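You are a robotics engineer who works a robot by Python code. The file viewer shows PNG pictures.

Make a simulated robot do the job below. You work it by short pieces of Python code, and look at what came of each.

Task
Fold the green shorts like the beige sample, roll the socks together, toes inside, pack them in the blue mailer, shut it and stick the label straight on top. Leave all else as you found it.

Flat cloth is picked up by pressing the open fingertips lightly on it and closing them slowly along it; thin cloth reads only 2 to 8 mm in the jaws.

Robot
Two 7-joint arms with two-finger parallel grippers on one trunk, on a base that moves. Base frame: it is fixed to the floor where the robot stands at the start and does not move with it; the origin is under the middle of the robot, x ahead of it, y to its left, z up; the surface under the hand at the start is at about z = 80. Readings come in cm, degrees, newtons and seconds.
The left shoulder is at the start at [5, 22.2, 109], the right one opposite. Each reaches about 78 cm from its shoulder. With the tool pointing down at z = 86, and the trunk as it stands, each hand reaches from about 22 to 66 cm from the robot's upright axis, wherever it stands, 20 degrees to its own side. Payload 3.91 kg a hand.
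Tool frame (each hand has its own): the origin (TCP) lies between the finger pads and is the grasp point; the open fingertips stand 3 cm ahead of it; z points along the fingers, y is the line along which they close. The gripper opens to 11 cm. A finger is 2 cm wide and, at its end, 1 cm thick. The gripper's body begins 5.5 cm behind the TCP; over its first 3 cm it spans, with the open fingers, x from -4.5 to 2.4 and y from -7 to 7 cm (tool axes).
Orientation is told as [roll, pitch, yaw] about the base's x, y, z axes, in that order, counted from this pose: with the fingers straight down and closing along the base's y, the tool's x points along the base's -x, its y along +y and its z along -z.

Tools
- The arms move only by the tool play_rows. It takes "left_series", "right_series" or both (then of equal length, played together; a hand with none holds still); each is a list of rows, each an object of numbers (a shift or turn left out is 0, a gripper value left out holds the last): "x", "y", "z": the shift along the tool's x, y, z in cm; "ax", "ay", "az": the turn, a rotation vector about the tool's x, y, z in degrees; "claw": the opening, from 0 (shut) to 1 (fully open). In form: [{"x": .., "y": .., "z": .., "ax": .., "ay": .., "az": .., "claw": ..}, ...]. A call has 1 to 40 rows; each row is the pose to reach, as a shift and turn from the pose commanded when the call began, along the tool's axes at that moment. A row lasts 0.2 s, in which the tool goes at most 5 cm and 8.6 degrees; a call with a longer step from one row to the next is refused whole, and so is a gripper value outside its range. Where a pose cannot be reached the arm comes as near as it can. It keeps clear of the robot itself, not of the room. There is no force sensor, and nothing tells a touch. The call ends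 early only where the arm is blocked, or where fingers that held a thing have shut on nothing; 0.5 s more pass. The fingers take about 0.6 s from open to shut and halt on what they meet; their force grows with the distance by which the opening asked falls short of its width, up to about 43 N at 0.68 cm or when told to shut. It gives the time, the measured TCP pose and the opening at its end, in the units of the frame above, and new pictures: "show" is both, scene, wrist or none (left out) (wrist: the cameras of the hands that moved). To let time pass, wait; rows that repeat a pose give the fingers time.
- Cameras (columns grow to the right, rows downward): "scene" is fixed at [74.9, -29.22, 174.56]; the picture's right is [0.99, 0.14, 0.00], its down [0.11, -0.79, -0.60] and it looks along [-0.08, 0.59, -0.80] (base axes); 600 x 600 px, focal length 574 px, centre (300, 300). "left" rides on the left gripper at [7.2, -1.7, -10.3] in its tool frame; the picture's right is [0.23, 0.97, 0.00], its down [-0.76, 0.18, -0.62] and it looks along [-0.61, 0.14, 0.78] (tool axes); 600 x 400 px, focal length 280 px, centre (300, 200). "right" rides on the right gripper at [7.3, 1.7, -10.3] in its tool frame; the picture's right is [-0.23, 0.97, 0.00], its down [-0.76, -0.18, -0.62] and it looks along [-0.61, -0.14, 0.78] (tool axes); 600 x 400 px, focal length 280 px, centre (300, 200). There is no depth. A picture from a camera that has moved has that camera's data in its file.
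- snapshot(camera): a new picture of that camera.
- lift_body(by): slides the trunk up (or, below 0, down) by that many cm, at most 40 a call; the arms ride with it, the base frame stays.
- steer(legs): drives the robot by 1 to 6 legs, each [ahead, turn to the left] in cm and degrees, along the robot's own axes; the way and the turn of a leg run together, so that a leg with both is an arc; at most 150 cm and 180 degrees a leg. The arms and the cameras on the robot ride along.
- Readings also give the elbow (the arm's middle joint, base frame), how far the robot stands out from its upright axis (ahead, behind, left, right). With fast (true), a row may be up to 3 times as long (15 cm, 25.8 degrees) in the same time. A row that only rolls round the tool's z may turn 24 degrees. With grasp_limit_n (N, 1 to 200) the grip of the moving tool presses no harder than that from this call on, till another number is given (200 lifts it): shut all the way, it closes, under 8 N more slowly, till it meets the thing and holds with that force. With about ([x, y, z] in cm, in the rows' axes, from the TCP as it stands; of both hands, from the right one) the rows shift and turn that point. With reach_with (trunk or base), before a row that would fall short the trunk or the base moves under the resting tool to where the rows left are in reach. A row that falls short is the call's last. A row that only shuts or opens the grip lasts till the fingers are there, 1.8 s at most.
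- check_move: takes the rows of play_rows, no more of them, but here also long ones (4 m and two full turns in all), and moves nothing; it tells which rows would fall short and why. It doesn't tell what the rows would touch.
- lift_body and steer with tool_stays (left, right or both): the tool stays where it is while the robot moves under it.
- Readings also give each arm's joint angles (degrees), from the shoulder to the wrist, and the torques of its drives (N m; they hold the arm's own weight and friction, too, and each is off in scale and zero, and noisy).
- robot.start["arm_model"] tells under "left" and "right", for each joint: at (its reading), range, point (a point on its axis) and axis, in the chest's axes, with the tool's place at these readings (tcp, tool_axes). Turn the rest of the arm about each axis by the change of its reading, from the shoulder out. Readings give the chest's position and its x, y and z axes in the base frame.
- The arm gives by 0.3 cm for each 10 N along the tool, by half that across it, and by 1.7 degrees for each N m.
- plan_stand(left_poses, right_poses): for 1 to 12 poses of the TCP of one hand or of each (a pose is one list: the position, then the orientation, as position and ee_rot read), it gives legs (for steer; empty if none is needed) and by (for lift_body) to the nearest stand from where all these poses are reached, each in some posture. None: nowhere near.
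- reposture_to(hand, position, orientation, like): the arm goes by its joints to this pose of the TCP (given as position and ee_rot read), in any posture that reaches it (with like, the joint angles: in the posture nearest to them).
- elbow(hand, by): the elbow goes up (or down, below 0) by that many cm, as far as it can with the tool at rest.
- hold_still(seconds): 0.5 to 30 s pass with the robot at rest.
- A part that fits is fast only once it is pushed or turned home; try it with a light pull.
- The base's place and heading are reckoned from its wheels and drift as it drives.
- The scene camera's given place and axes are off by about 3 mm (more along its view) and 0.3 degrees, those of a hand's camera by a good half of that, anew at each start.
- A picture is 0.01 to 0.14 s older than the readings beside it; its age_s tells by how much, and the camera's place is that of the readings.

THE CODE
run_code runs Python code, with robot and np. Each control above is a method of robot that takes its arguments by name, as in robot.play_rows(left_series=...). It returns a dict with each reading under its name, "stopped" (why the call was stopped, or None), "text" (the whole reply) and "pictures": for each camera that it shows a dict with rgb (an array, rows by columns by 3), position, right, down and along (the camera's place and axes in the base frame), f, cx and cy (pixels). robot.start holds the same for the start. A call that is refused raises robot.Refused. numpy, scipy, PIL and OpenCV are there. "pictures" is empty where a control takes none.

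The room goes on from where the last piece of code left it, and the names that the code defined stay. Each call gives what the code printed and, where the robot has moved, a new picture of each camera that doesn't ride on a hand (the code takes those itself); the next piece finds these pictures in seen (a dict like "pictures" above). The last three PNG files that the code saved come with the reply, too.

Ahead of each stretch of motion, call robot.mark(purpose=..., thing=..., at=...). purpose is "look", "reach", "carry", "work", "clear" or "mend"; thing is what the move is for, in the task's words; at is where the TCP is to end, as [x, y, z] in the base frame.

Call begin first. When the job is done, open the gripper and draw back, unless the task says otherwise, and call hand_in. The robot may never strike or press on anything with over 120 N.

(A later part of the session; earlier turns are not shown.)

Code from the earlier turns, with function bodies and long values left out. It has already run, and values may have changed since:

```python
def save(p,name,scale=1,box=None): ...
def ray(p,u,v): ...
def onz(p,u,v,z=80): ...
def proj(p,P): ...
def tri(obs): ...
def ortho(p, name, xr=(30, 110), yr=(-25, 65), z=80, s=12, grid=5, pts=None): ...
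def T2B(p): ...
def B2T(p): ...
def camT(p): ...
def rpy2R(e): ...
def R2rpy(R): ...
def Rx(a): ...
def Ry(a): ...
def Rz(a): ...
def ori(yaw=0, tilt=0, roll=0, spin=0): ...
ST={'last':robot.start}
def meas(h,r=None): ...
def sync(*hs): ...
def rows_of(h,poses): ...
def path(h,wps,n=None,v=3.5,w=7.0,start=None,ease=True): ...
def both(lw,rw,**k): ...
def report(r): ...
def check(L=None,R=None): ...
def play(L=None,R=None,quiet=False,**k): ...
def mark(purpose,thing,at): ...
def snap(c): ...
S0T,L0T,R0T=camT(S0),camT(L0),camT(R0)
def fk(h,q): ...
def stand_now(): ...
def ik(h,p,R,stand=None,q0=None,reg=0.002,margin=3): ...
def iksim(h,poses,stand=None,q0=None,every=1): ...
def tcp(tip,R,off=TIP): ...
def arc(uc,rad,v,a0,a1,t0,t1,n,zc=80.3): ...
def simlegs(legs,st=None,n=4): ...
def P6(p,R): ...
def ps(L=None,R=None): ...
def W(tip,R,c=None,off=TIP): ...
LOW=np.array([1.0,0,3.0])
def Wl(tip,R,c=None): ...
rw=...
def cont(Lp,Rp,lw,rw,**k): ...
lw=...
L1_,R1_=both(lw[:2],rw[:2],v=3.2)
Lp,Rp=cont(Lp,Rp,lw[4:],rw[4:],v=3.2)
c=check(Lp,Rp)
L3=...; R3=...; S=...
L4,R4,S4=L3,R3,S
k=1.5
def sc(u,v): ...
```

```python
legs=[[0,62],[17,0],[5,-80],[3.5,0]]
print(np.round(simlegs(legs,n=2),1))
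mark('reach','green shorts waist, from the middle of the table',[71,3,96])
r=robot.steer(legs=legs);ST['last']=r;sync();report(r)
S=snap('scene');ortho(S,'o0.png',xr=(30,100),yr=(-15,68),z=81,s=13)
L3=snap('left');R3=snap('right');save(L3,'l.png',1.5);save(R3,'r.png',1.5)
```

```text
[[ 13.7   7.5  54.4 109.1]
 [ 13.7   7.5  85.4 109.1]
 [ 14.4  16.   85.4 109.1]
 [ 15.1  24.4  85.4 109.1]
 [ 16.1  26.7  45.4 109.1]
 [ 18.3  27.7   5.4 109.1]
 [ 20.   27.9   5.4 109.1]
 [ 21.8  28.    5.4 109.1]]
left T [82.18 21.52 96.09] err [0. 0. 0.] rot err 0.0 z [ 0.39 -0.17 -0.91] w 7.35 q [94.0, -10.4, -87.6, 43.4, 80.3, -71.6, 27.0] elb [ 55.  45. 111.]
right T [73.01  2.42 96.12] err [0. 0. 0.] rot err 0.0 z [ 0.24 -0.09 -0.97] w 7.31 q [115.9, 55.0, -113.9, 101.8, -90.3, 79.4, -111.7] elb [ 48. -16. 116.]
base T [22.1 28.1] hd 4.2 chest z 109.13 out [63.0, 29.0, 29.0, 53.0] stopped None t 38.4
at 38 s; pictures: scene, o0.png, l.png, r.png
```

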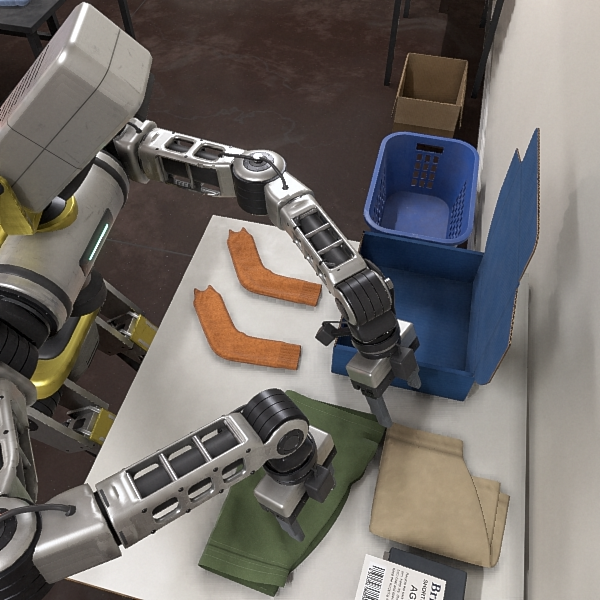

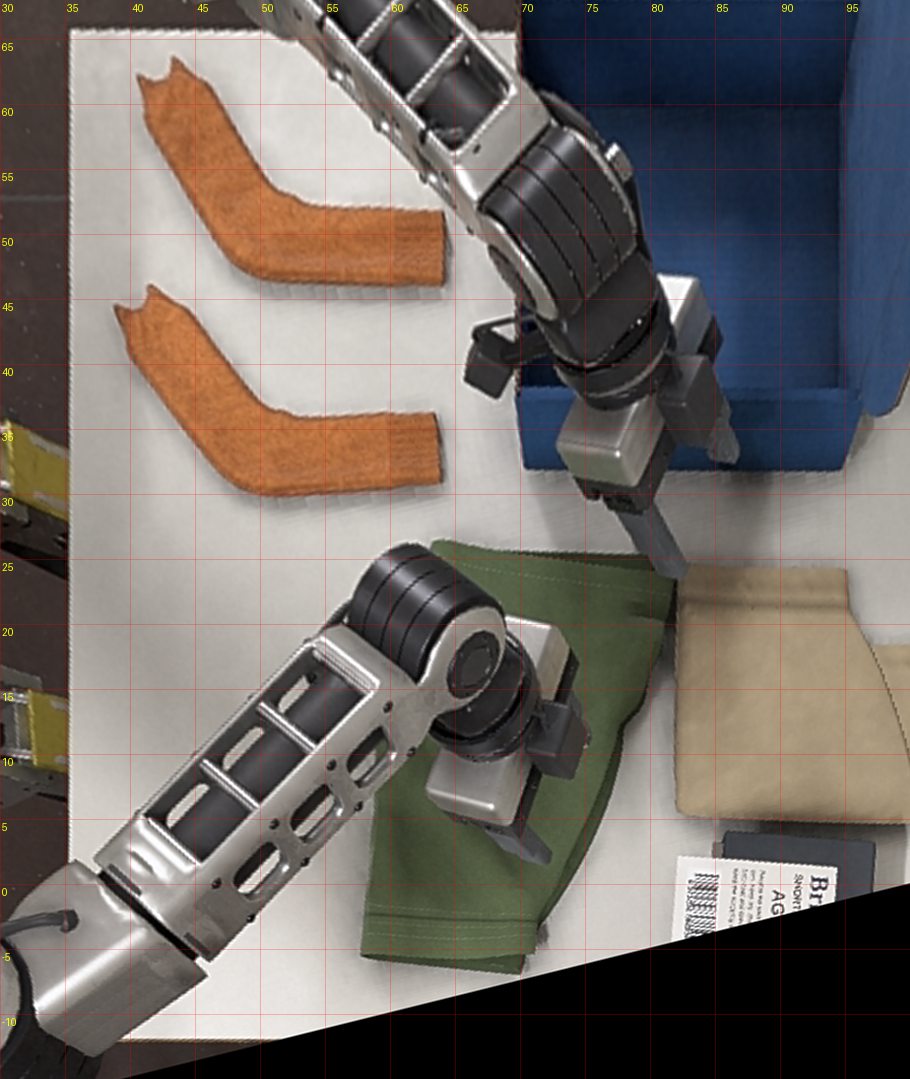

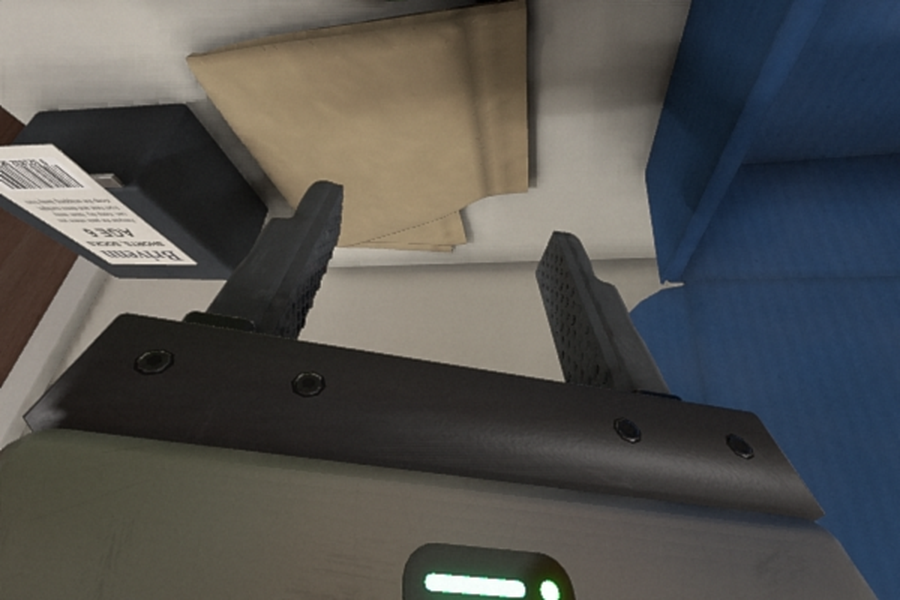

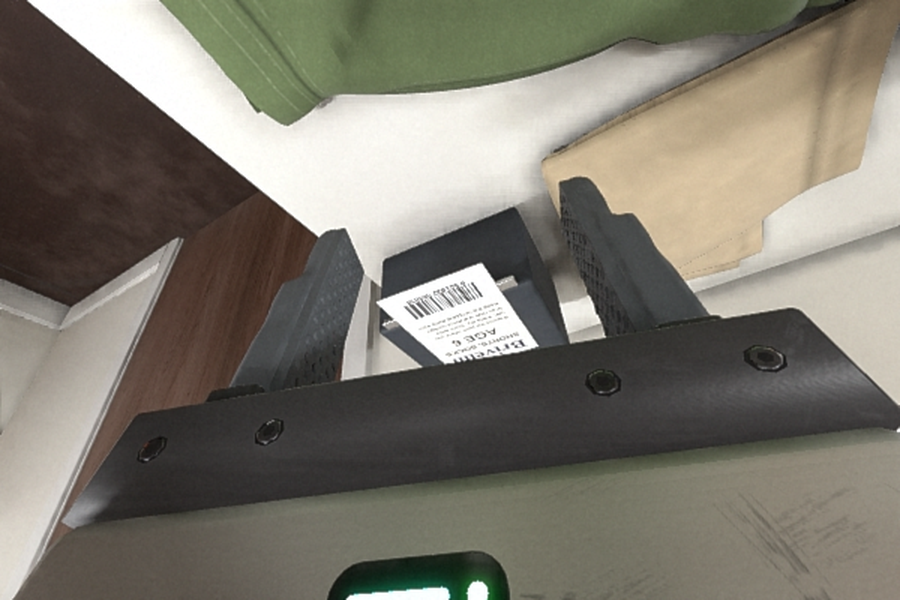

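```python
L5,R5,S5=L3,R3,S
k=1.5
lm=[('s waist c',sc(195,112),80.86,L5,(526,2)),('s waist side',sc(565,203),80.83,L5,(527,191)),('s crease',sc(100,655),80.98,L5,(188,57)),('s crease',sc(100,655),80.98,R5,(542,161)),
('s waist side',sc(565,203),80.83,R5,(861,168)),('label',sc(80,770),87.42,L5,(51,145)),('label',sc(80,770),87.42,R5,(483,264)),('label far',sc(482,905),87.45,L5,(197,265)),('box br',(320+577/4,110+1162/4),80,L5,(645,173))]
A=[];B=[]
for n,uv,z,p,w in lm:
    a=onz(S0T,*uv,z);b=onz(p,w[0]/k,w[1]/k,z);A.append(a);B.append(b);print(n,np.round(a,2),np.round(b,2),np.round(a-b,2))
print(np.mean(np.array(A)-np.array(B),0))
ortho(R5,'o1.png',xr=(55,100),yr=(-15,30),z=80.9,s=18)
```

```text
s waist c [82.31 24.58 80.86] [82.67 23.58 80.86] [-0.37  1.    0.  ]
s waist side [95.2  24.31 80.83] [95.47 22.97 80.83] [-0.27  1.35  0.  ]
s crease [82.17  5.62 80.98] [82.39  4.92 80.98] [-0.22  0.7   0.  ]
s crease [82.17  5.62 80.98] [82.29  4.82 80.98] [-0.12  0.8   0.  ]
s waist side [95.2  24.31 80.83] [95.68 23.51 80.83] [-0.48  0.8   0.  ]
label [81.83  0.53 87.42] [82.1  -0.39 87.42] [-0.27  0.91  0.  ]
label [81.83  0.53 87.42] [82.18 -0.25 87.42] [-0.35  0.77  0.  ]
label far [93.27 -0.27 87.45] [93.56 -1.41 87.45] [-0.29  1.15  0.  ]
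box br [95.   32.57 80.  ] [95.45 31.05 80.  ] [-0.45  1.52  0.  ]
[-0.31262477  0.99884173  0.        ]
at 38 s; pictures: o1.png
```

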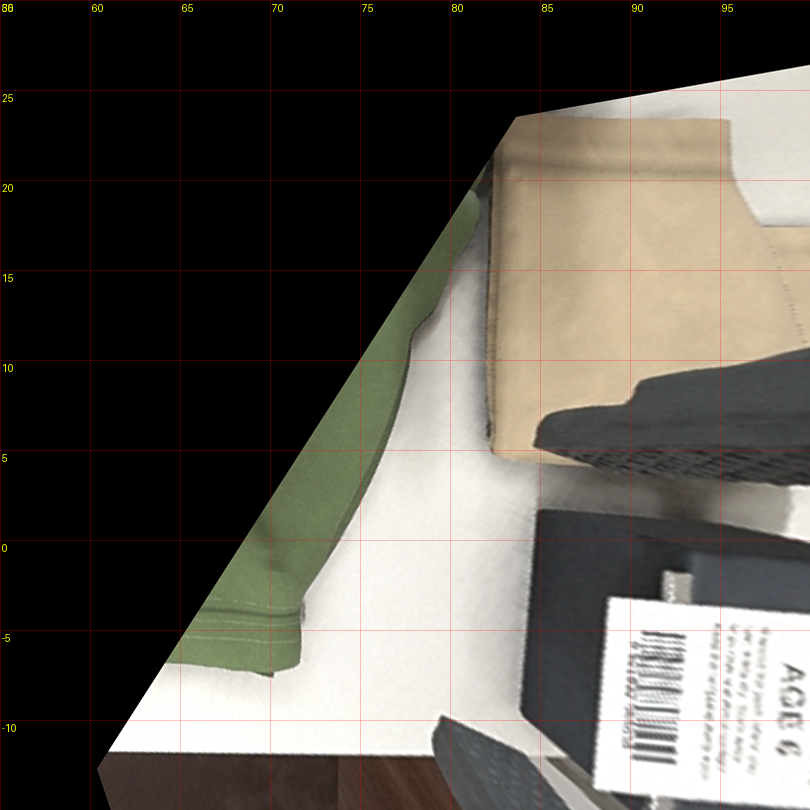

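```python
DR=np.array([0.3,-0.8,0])
def snap(c):
    p=camT(robot.snapshot(camera=c)['pictures'][c])
    if c=='scene': p['position']=p['position']+DR
    return p
np.set_printoptions(suppress=True,linewidth=160)
# camera on the +v side: yaw -90; tilt<0 points the fingers to +v
def F2(t,yaw=-93): return ori(yaw,t)
LOWN=np.array([-1.0,0,3.0])
q=ST['last']['right_joint angles']
for tip,t in [([64.8,-4.7,85],-50),([64.8,-4.7,80.3],-50),([64.5,-10,82],-50),([65,-5,92],-30),([65.5,6,97],0),([66,16,92],25),([66.3,23,84],35),([66.3,23,84],42),([66.3,23,84],50)]:
    R=F2(t);q,e1,e2,pts=ik('right',tcp(tip,R,LOWN),R,q0=q);print(tip,t,np.round(q),e1,e2,np.round(pts[3]),np.round(pts[5]))
q=ST['last']['left_joint angles']
for yaw in (35,-55,-145):
  for t in (0,-15):
    R=ori(yaw,t);q2,e1,e2,pts=ik('left',tcp([42.8,40,80.5],R),R,q0=q);print(yaw,t,np.round(q2),e1,e2,np.round(pts[3]),np.round(pts[5]))
```

```text
[64.8, -4.7, 85] -50 [ 101.   82. -120.   87.  -34.   70.  -98.] 0.0 0.0 [ 37. -23. 109.] [ 64. -21. 100.]
[64.8, -4.7, 80.3] -50 [  94.   79. -122.   83.  -29.   65. -107.] 0.0 0.0 [ 38. -22. 109.] [ 64. -21.  95.]
[64.5, -10, 82] -50 [  95.   81. -121.   74.  -29.   75. -110.] 0.0 0.0 [ 38. -22. 109.] [ 64. -26.  97.]
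[65, -5, 92] -30 [ 113.   82. -112.   97.  -59.   80.  -70.] 0.0 0.0 [ 37. -22. 111.] [ 64. -15. 112.]
[65.5, 6, 97] 0 [ 123.   53. -113.  107.  -70.   89.  -33.] 0.0 0.0 [ 47. -15. 119.] [ 66.   7. 119.]
[66, 16, 92] 25 [ 115.   18. -117.   94.  -73.   95.  -15.] 0.0 0.0 [ 56.   1. 120.] [ 67.  26. 112.]
[66.3, 23, 84] 35 [ 101.   -4. -122.   74.  -76.   97.  -13.] 0.0 0.0 [ 58.  12. 114.] [ 67.  36. 101.]
[66.3, 23, 84] 42 [  99.   -9. -125.   67.  -76.  102.  -14.] 0.0 0.0 [ 57.  15. 113.] [ 67.  38. 100.]
[66.3, 23, 84] 50 [  96.  -15. -128.   60.  -76.  108.  -17.] 0.0 0.0 [ 56.  17. 111.] [67. 40. 97.]
35 0 [  79.   35. -100.  141.   74.  -88.  138.] 0.9 2.4 [ 49.  68. 104.] [ 45.  39. 102.]
35 -15 [  83.   45. -102.  138.   86.  -74.  122.] 0.0 0.0 [ 46.  72. 106.] [ 48.  44. 101.]
-55 0 [  89.   31. -108.  141.   76.  -80.   52.] 0.77 2.0 [ 51.  66. 108.] [ 44.  39. 102.]
-55 -15 [  93.   21. -111.  133.   90.  -83.   51.] 0.0 0.0 [ 53.  62. 110.] [ 46.  35. 101.]
-145 0 [  96.   28. -115.  141.   79.  -73.  -36.] 1.12 2.9 [ 51.  65. 111.] [ 44.  39. 102.]
-145 -15 [ 102.    7. -120.  141.   75.  -79.  -15.] 1.69 4.4 [ 54.  55. 114.] [ 40.  34. 101.]
at 38 s; pictures: none, as the robot has not moved
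```

```python
Rg=F2(-52)
rw=[W([64.8,-4.7,83.3],Rg,4.8/11,LOWN)]
lw=[(np.array([52,46,99]),ori(-55,-8),5/11)]
Lp,Rp=both(lw,rw)
print(len(Lp));c=check(Lp,Rp)
if 'every row' in c['text']:
    mark('reach','green shorts, waist',rw[0][0])
    r=play(Lp,Rp)
    S=snap('scene');L3=snap('left');R3=snap('right');save(L3,'l.png',1.5);save(R3,'r.png',2)
    ortho(R3,'o1.png',xr=(52,78),yr=(-15,10),z=81,s=30)
```

```text
18
every row is in reach
left T [51.93 45.98 99.03] err [-0.07 -0.02  0.03] rot err 0.4 z [-0.07  0.12 -0.99] w 5.04 q [105.0, 44.3, -87.1, 126.3, 109.6, -101.7, 24.2] elb [ 46.  71. 115.]
right T [64.71 -6.46 85.96] err [ 0.   -0.02  0.03] rot err 0.1 z [ 0.04  0.79 -0.62] w 4.7 q [90.5, 81.5, -112.8, 84.1, -31.4, 69.5, -102.5] elb [ 37. -22. 108.]
base T [22.1 28.1] hd 4.2 chest z 109.12 out [45.0, 29.0, 48.0, 58.0] stopped None t 42.6
at 43 s; pictures: scene, l.png, r.png, o1.png
```

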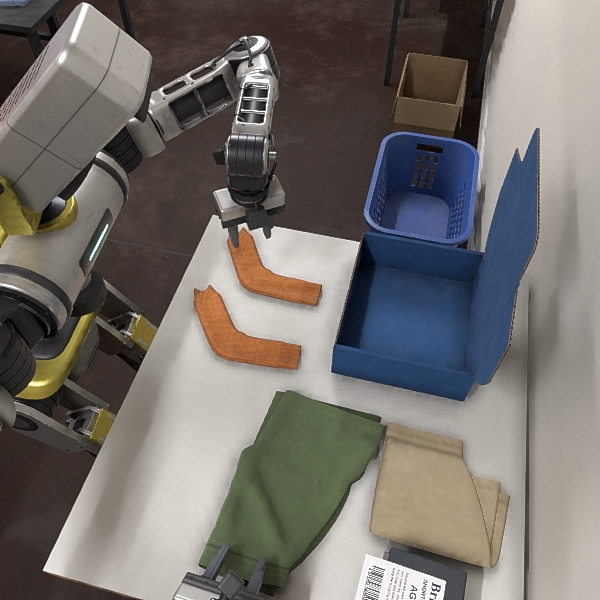

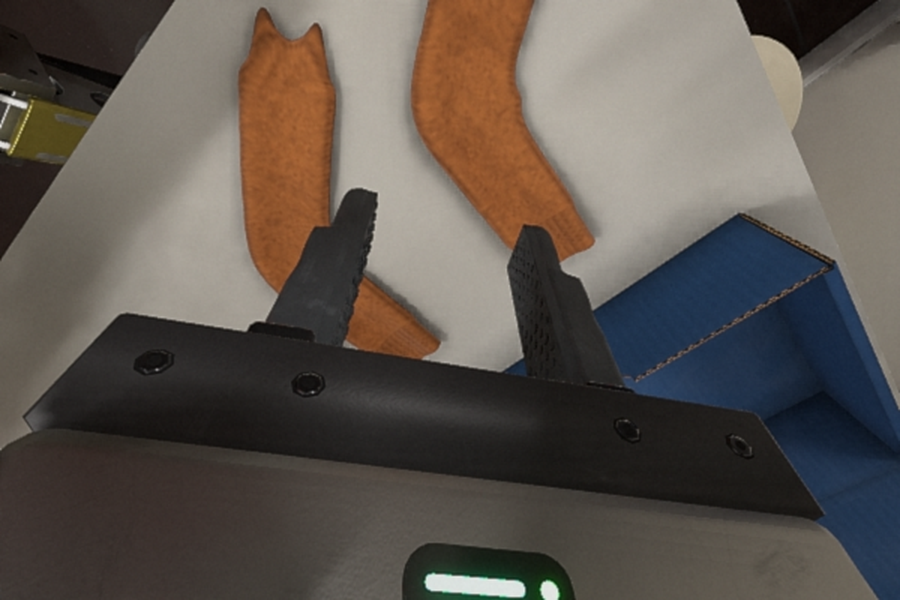

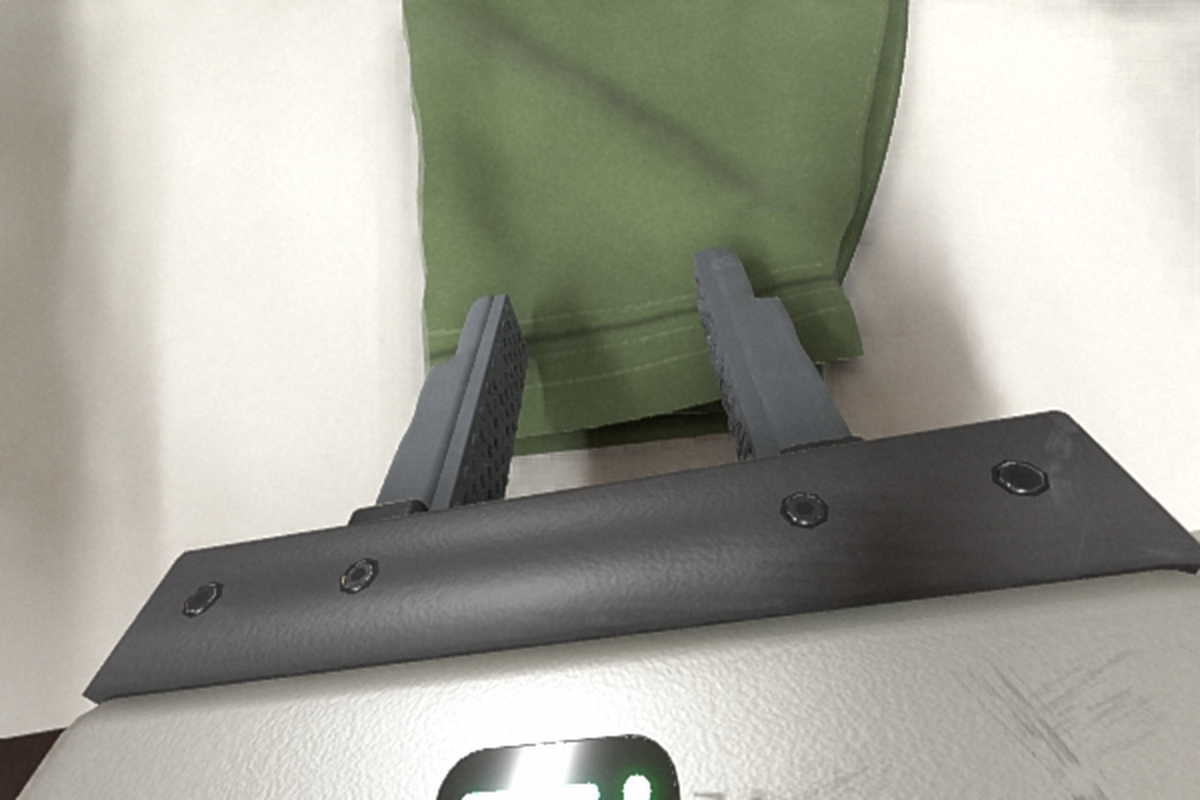

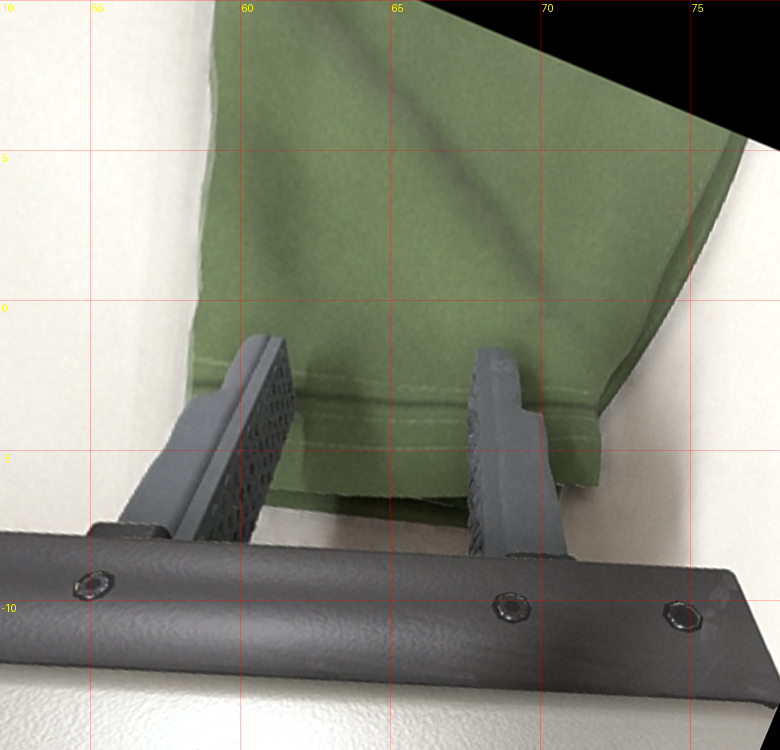

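```python
def seq(h,*parts):
    """parts: (wps, kwargs) chained"""
    out=[];c=None
    for wps,k in parts:
        st=(out[-1][0],out[-1][1],c) if out else None
        out+=path(h,wps,start=st,**k)
        cs=[x for _,_,x in out if x is not None];c=cs[-1] if cs else None
    return out
def hold(S,n=1): return S+[(S[-1][0],S[-1][1],None)]*n
g=[65.0,-4.8,80.27]
Rp=seq('right',([W(g,Rg,None,LOWN)],dict(v=1.0)))
Rp=hold(Rp)
Rp+=path('right',[W(g,Rg,0,LOWN)],n=9,ease=False,start=Rp[-1])
Rp=hold(Rp)
Rp+=path('right',[W([64.9,-5.3,84],Rg,None,LOWN)],n=4,start=Rp[-1])
mark('work','fold green shorts, waist over the legs',Rp[-1][0])
r=play(R=Rp)
S=snap('scene');R3=snap('right');save(R3,'r.png',2);save(S,'c1.png',4,(150,370,400,600))
```

```text
left T [51.93 45.98 99.04] err [-0.07 -0.02  0.04] rot err 0.4 z [-0.07  0.12 -0.99] w 5.04 q [105.0, 44.3, -87.0, 126.2, 109.6, -101.8, 24.2] elb [ 46.  71. 115.]
right T [64.72 -7.   86.68] err [-0.09  0.04  0.05] rot err 0.3 z [ 0.04  0.79 -0.62] w 0.76 q [89.7, 82.2, -110.3, 83.6, -32.3, 71.0, -101.9] elb [ 37. -22. 108.]
base T [22.1 28.1] hd 4.2 chest z 109.12 out [45.0, 29.0, 48.0, 58.0] stopped None t 48.1
at 48 s; pictures: scene, r.png, c1.png
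```

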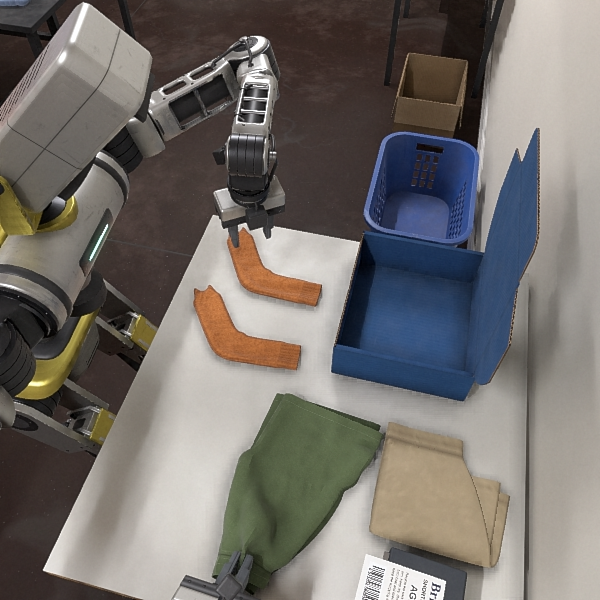

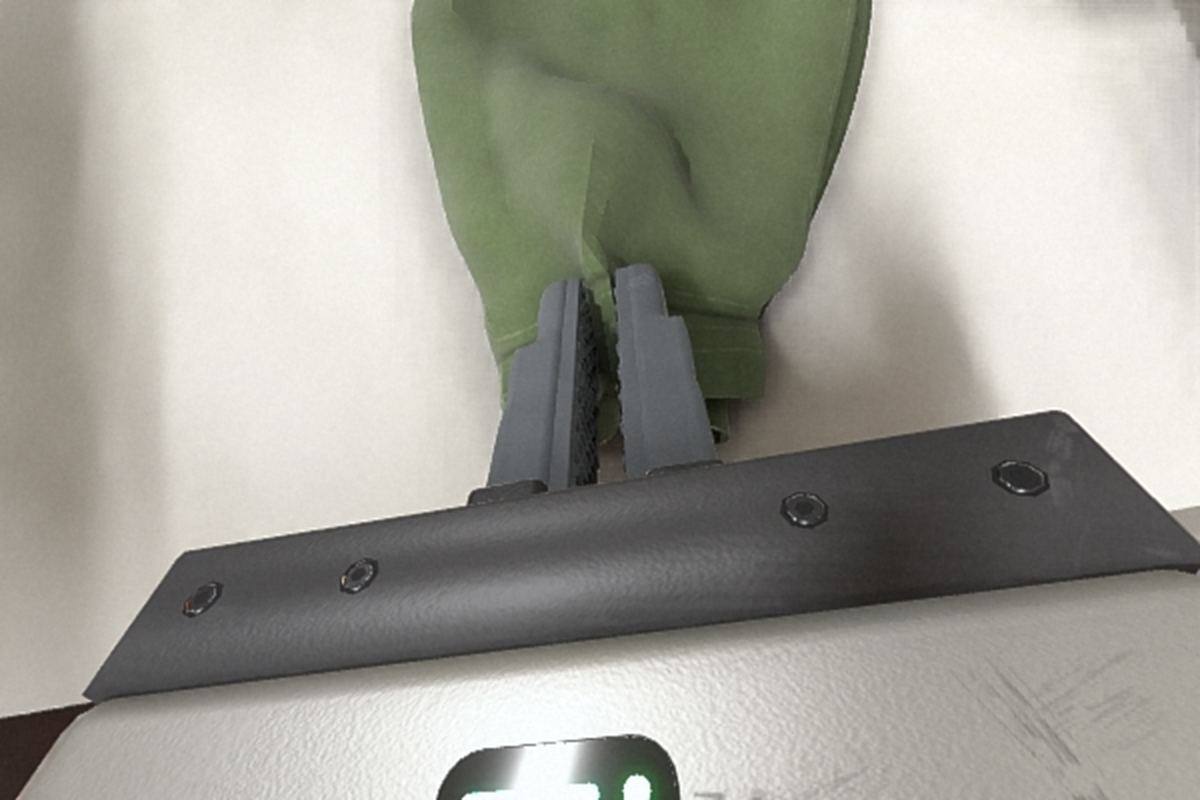

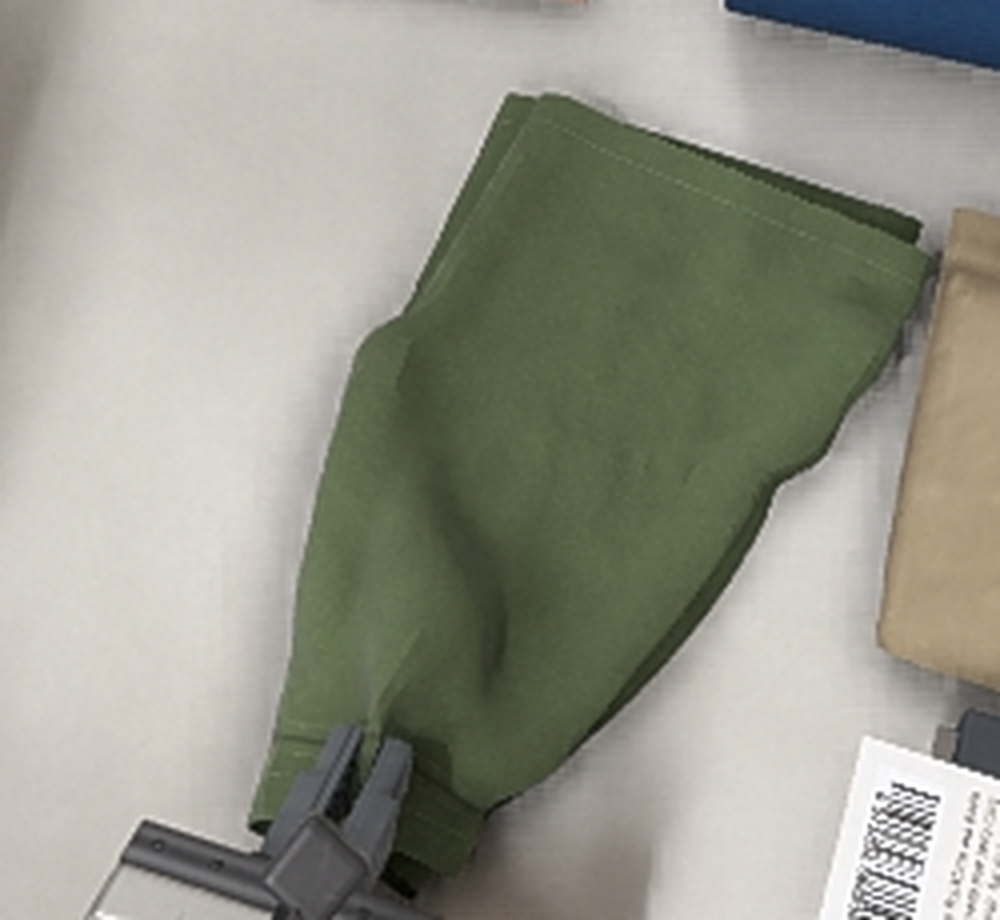

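```python
MID=np.array([0,0,2.4])
rw=[W([64.2,-8.8,86.5],F2(-48),None,MID),W([64.3,-4,92.5],F2(-32),None,MID),W([64.8,5,96],F2(-4),None,MID),W([65.4,13,93.5],F2(20),None,MID),W([65.9,19.5,88.5],F2(36),None,MID),W([66.1,22,85.5],F2(43),None,MID)]
Rp=path('right',rw,v=2.6)
print(len(Rp));c=check(R=Rp)
if 'every row' in c['text']:
    mark('work','fold green shorts, waist over the legs',Rp[-1][0])
    r=play(R=Rp)
    S=snap('scene');R3=snap('right');save(R3,'r.png',2);save(S,'c1.png',4,(150,340,400,600))
    ortho(S,'o0.png',xr=(45,95),yr=(-10,40),z=81,s=18)
```

```text
22
every row is in reach
left T [51.94 45.98 99.01] err [-0.06 -0.02  0.01] rot err 0.3 z [-0.08  0.12 -0.99] w 5.04 q [104.6, 44.3, -86.8, 126.3, 109.3, -101.8, 24.3] elb [ 46.  71. 115.]
right T [66.21 23.61 87.27] err [ 0.03 -0.02  0.01] rot err 0.4 z [-0.04 -0.68 -0.73] w 0.76 q [99.2, -3.4, -119.9, 72.9, -79.9, 106.7, -12.3] elb [ 58.  12. 113.]
base T [22.1 28.1] hd 4.2 chest z 109.23 out [50.0, 29.0, 48.0, 29.0] stopped None t 53.0
at 53 s; pictures: scene, r.png, c1.png, o0.png
```

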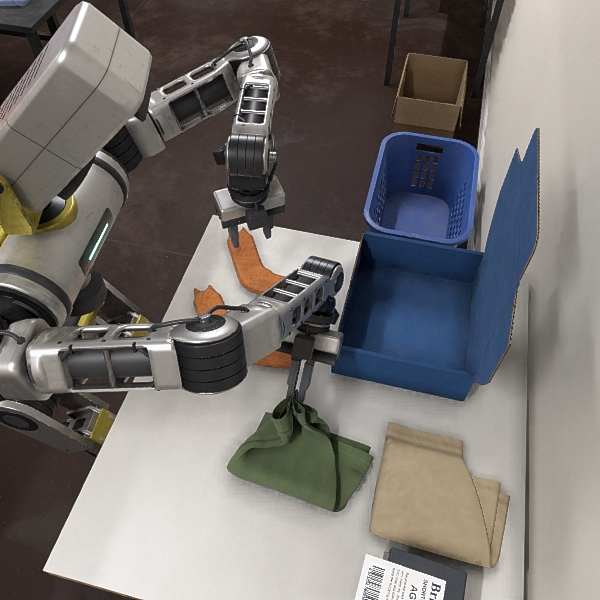

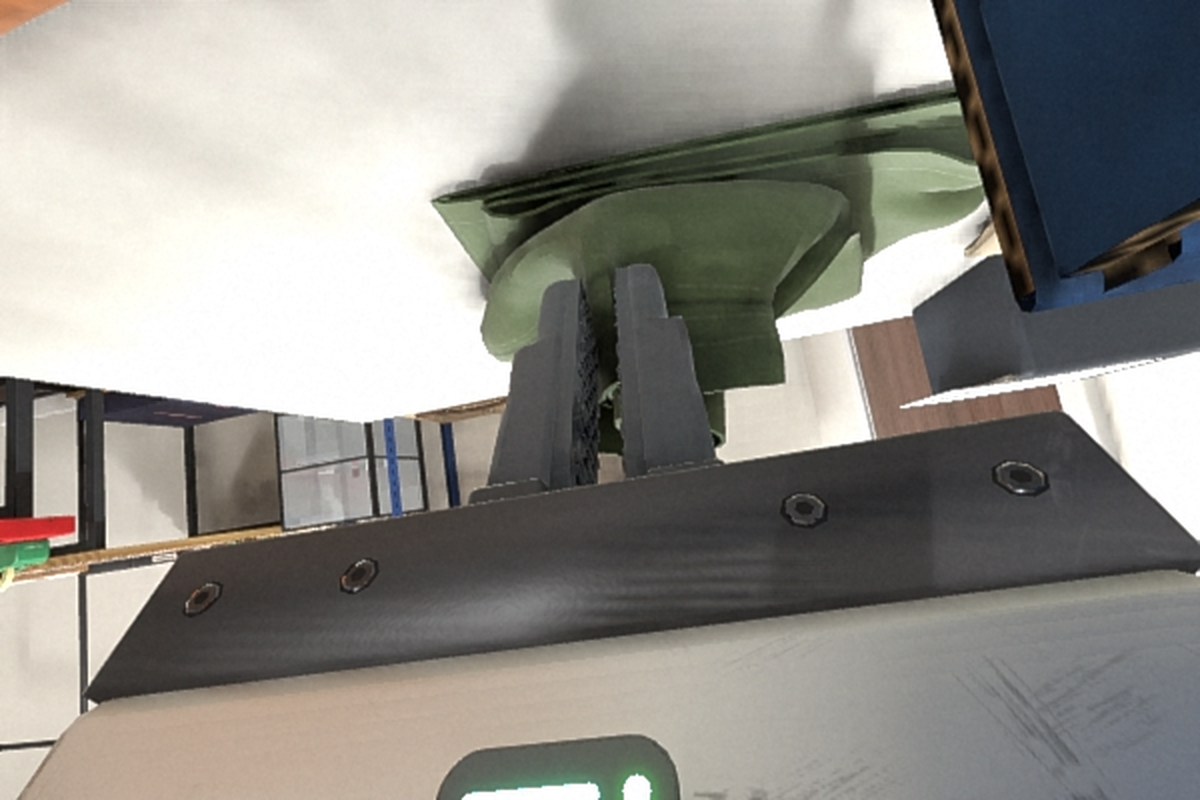

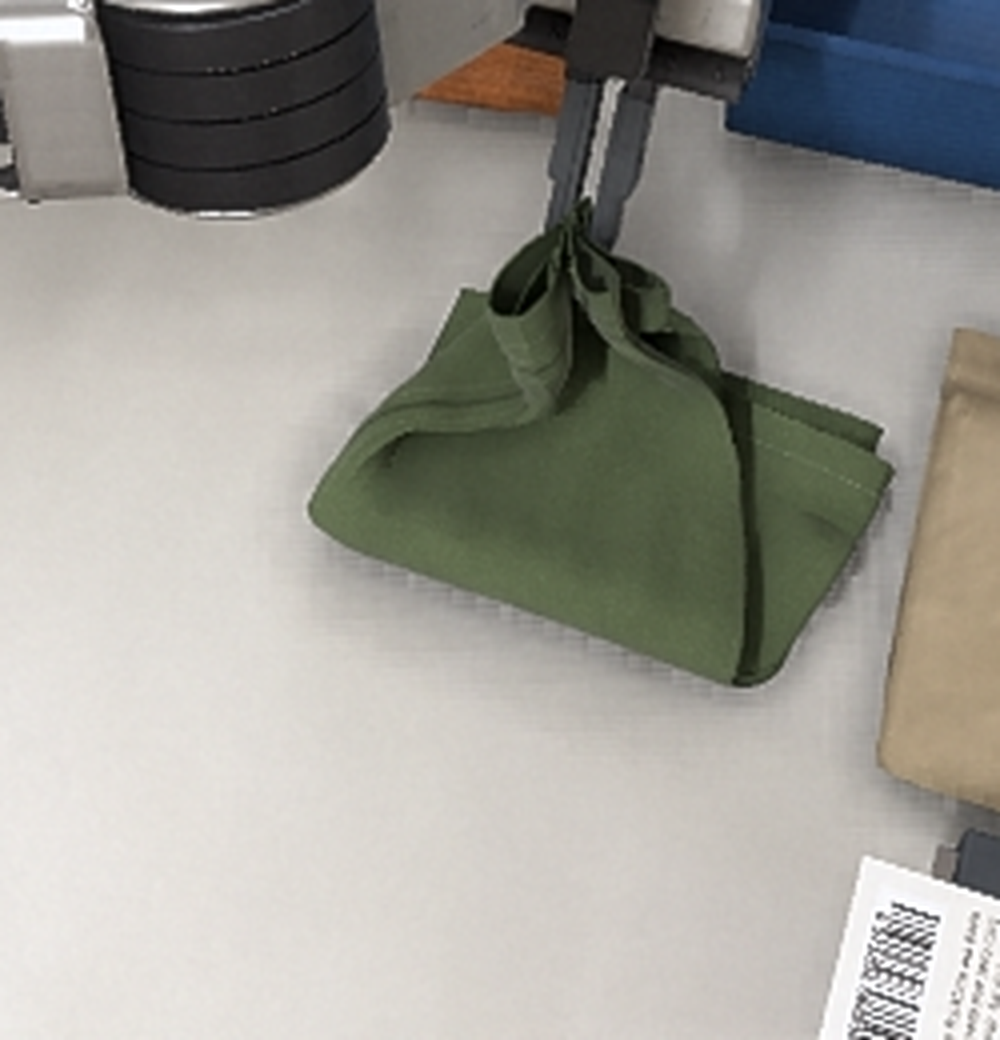

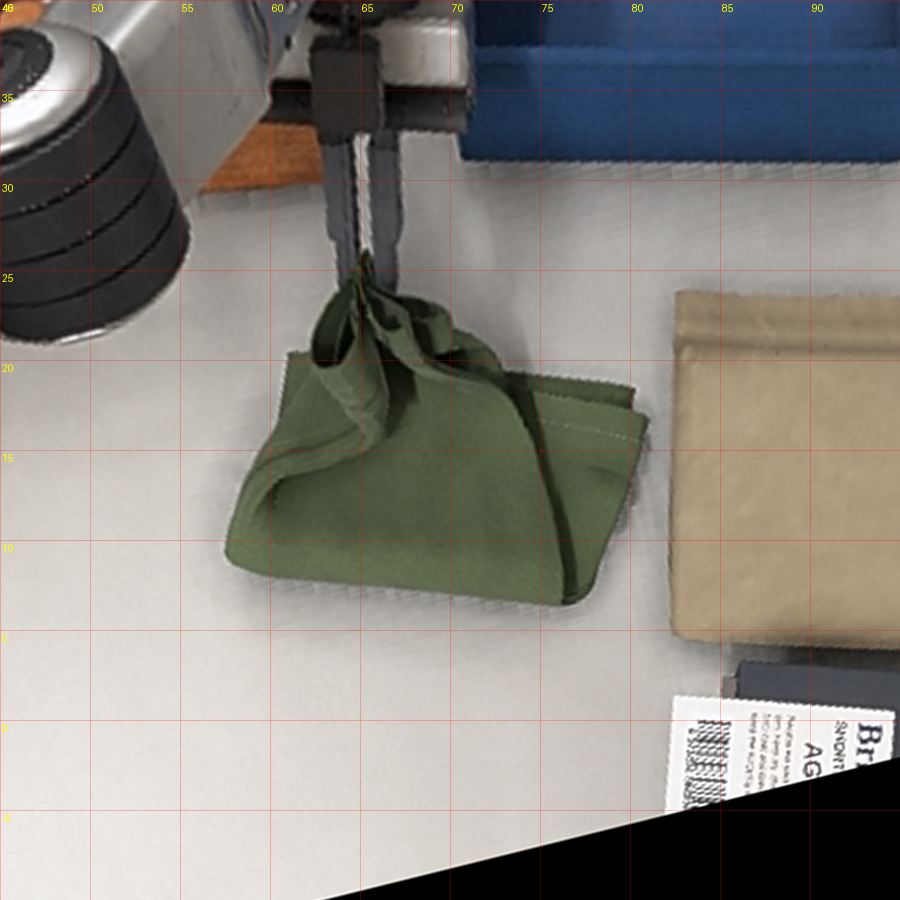

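```python
rw=[W([66.2,23.0,84.0],F2(36),None,MID),W([66.2,23.2,83.7],F2(34),5/11,MID),W([66,24.5,87],F2(30),None,MID),W([65.5,22,93],F2(5),2/11,MID)]
Rp=path('right',rw,v=1.8)
print(len(Rp));c=check(R=Rp)
if 'every row' in c['text']:
    mark('clear','green shorts',Rp[-1][0])
    r=play(R=Rp)
    S=snap('scene');R3=snap('right');save(R3,'r.png',2);save(S,'c1.png',4,(150,340,400,600))
    ortho(S,'o0.png',xr=(45,95),yr=(-10,40),z=81,s=18)
```

```text
11
every row is in reach
left T [51.93 45.98 99.02] err [-0.07 -0.02  0.02] rot err 0.4 z [-0.07  0.12 -0.99] w 5.04 q [104.5, 44.3, -86.8, 126.3, 109.3, -101.8, 24.2] elb [ 46.  71. 115.]
right T [65.56 22.21 95.39] err [ 0.05  0.01 -0.  ] rot err 0.3 z [ 0.   -0.09 -1.  ] w 2.14 q [107.6, 26.3, -102.4, 98.9, -76.5, 88.2, -12.7] elb [ 56.  -3. 117.]
base T [22.1 28.1] hd 4.2 chest z 109.23 out [49.0, 29.0, 48.0, 40.0] stopped None t 55.5
at 56 s; pictures: scene, r.png, c1.png, o0.png
```

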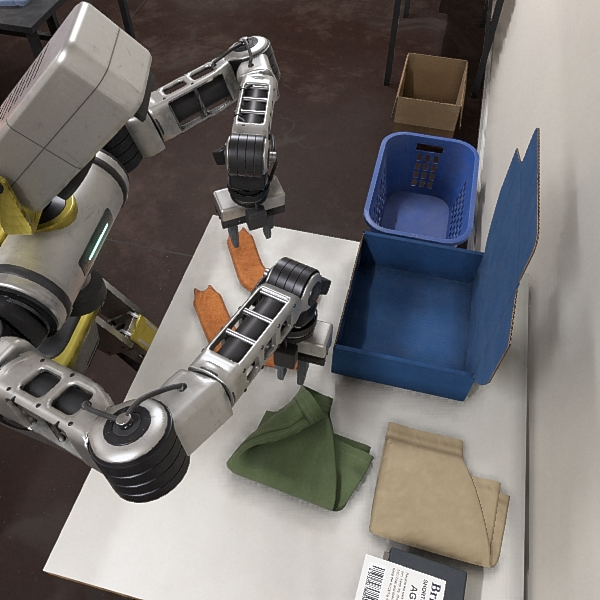

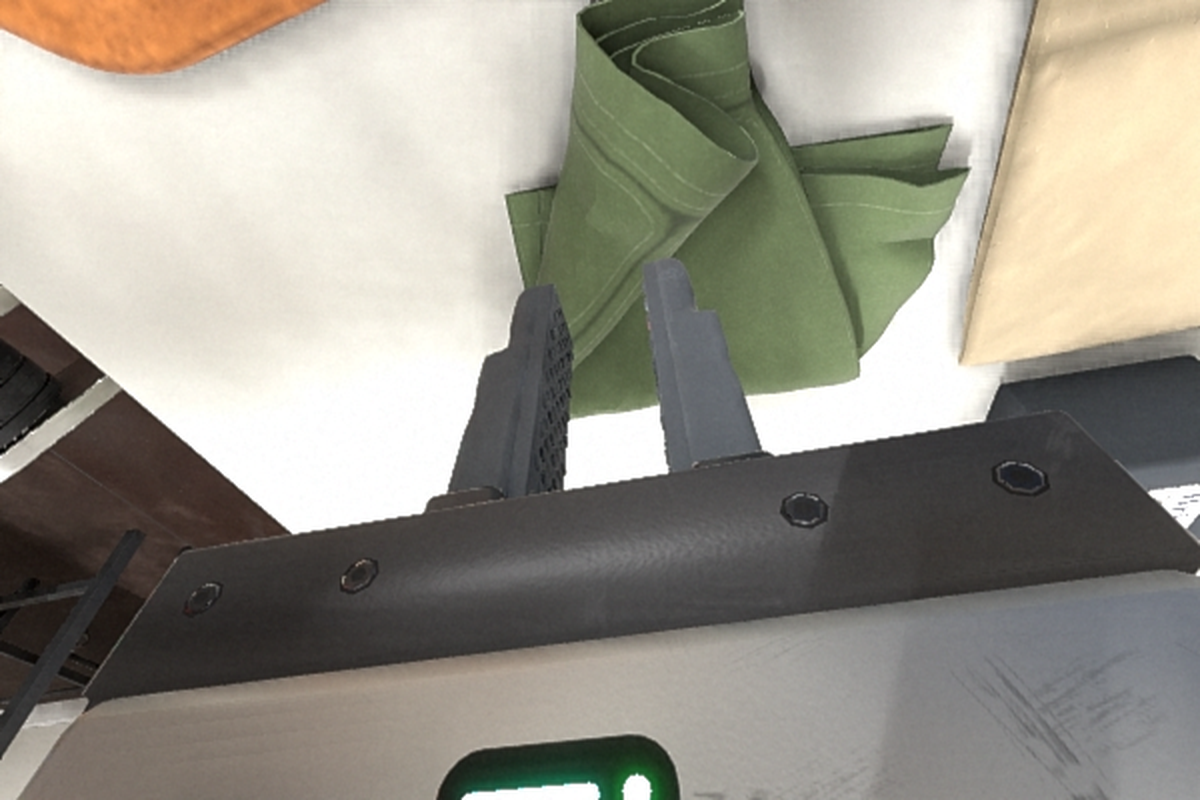

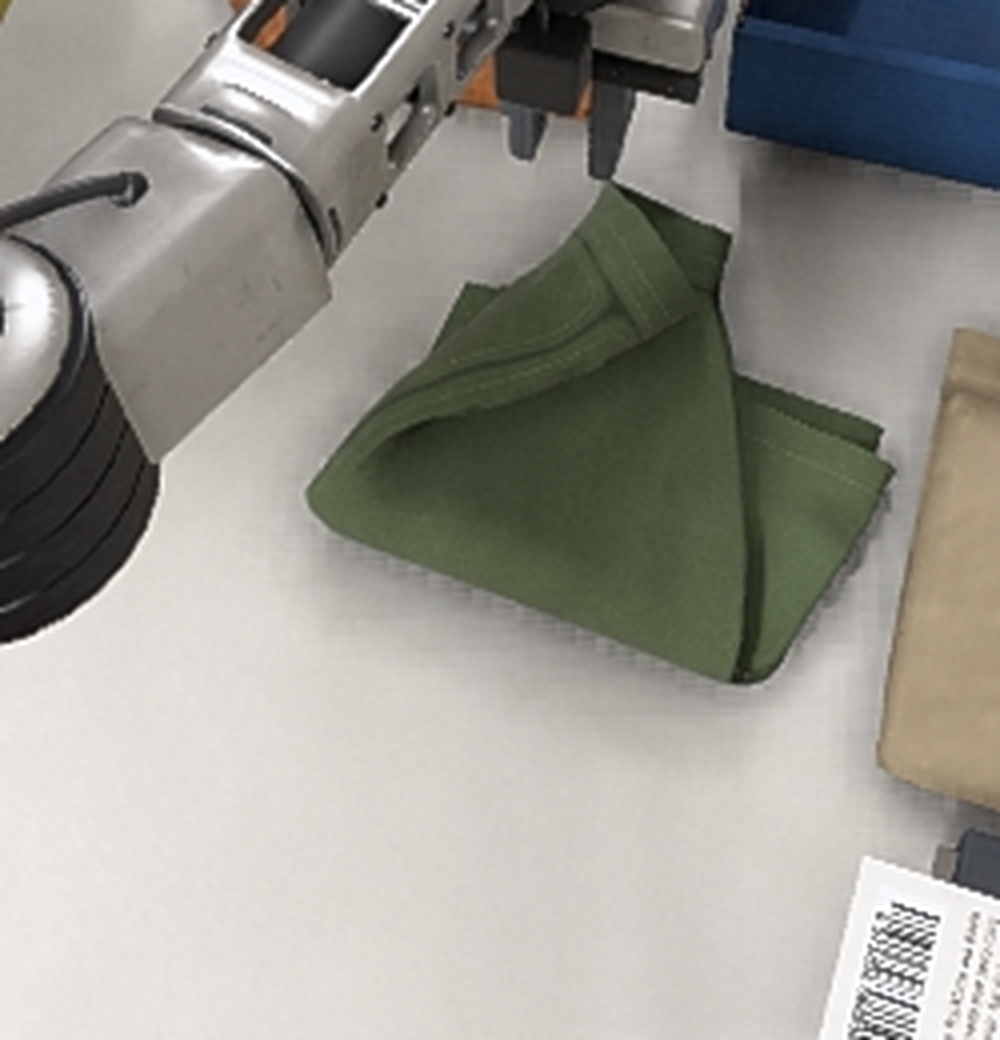

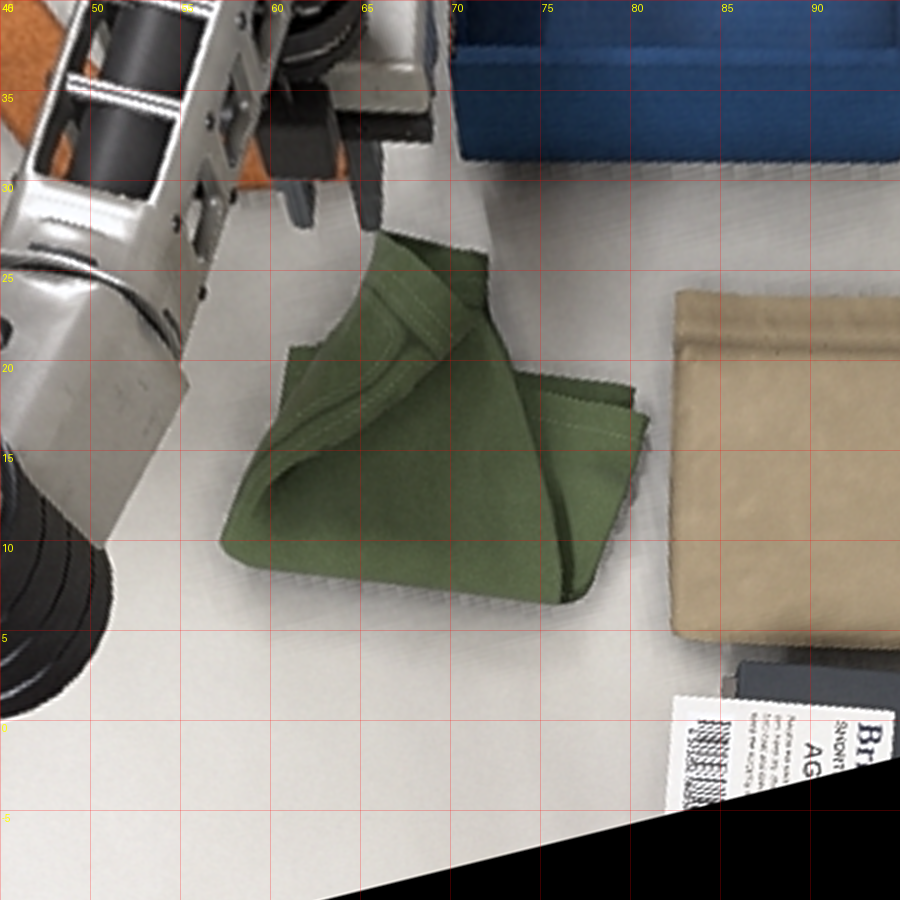

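```python
def s4(u,v,o=(150,340),k=4): return (o[0]+u/k,o[1]+v/k)
for a,b in [((690,285),(755,155)),((645,340),(700,222)),((612,182),(578,14)),((735,682),(858,376)),((465,284),(506,195)),((893,468),(969,170))]:
    print(tri([(S,*s4(*a)),(R3,b[0]/2,b[1]/2)]))
ortho(R3,'o1.png',xr=(52,85),yr=(2,32),z=83.5,s=28)
```

```text
(array([71.24876227, 21.41202865, 84.40575098]), [0.21, 0.21])
(array([69.43239693, 18.90700187, 83.24059094]), [0.23, 0.23])
(array([66.35176581, 26.88836708, 81.5182949 ]), [0.08, 0.08])
(array([76.37655643,  6.33335934, 81.68847235]), [0.06, 0.06])
(array([61.01306152, 21.04556954, 80.03086852]), [0.11, 0.11])
(array([80.94685076, 16.75880951, 81.11712072]), [0.01, 0.01])
at 56 s; pictures: o1.png
```

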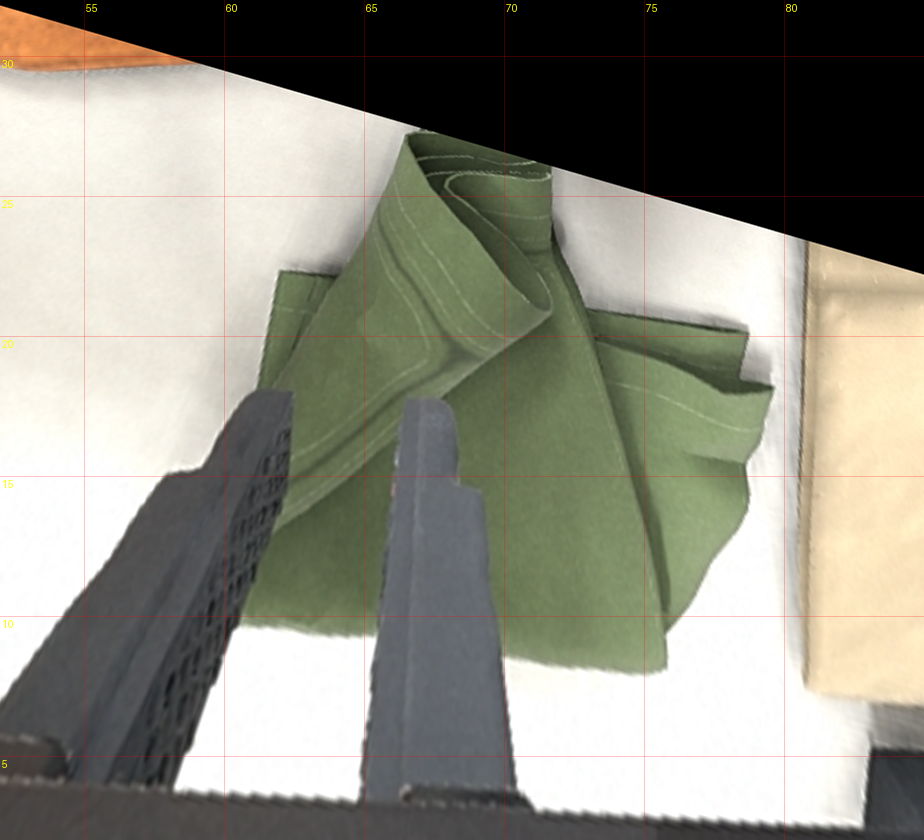

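```python
def rollfor(yaw,dz,w):
    # +y finger lower by dz
    a=np.degrees(np.arcsin(dz/(w+1)))
    for s in (1,-1):
        R=ori(yaw,0,s*a)
        if (R[2,1]<0)==(dz>0): return R
def by_finger(tip,R,w,side):
    return (tcp(tip,R,np.array([0,side*(w/2+0.5),3.0])),R,w/11)
yaw=-125;H=np.array([72.7,14.3,80.9])
R=rollfor(yaw,0.7,2.1)
Rp=seq('right',([by_finger(H+[0,0,5.5],R,2.1,1),by_finger(H,R,2.1,1)],dict(v=2.6)))
for w in np.linspace(2.1,11,9)[1:]:
    Rp.append(by_finger(H,rollfor(yaw,0.75,w),w,1))
Rp=hold(Rp)
R2=rollfor(yaw,-1.2,11)
sw=Rp[-1][0]+Rp[-1][1]@np.array([0,-6,3.0]);print(sw)
Rp+=path('right',[by_finger(sw+[-0.4,0.3,-0.1],R2,11,-1),by_finger([58.6,24.6,81.2],R2,11,-1),by_finger([57.5,25.5,84],R2,11,-1),(np.array([62,26,96]),ori(-100,0),6/11)],v=2.0,start=(Rp[-1][0],Rp[-1][1],1.0))
print(len(Rp));c=check(R=Rp)
if 'every row' in c['text']:
    mark('mend','green shorts, smooth the flopped waist corner',tcp([58.6,24.6,81.2],R2,np.array([0,-6,3.0])))
    r=play(R=Rp)
    S=snap('scene');R3=snap('right');save(R3,'r.png',2);save(S,'c1.png',4,(150,340,400,600))
    ortho(S,'o0.png',xr=(45,95),yr=(-10,40),z=81,s=18)
```

```text
[62.88939313 21.16946088 81.65      ]
31
every row is in reach
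left T [51.94 45.97 99.02] err [-0.06 -0.03  0.02] rot err 0.4 z [-0.07  0.12 -0.99] w 5.04 q [104.7, 44.3, -86.8, 126.2, 109.5, -101.9, 24.2] elb [ 46.  71. 115.]
right T [62.01 26.01 96.01] err [0.01 0.01 0.01] rot err 0.2 z [-0. -0. -1.] w 5.9 q [108.6, 24.0, -100.4, 104.1, -74.1, 83.6, 1.7] elb [ 56.  -2. 118.]
base T [22.1 28.1] hd 4.2 chest z 109.13 out [46.0, 29.0, 48.0, 38.0] stopped None t 62.3
at 62 s; pictures: scene, r.png, c1.png, o0.png
```

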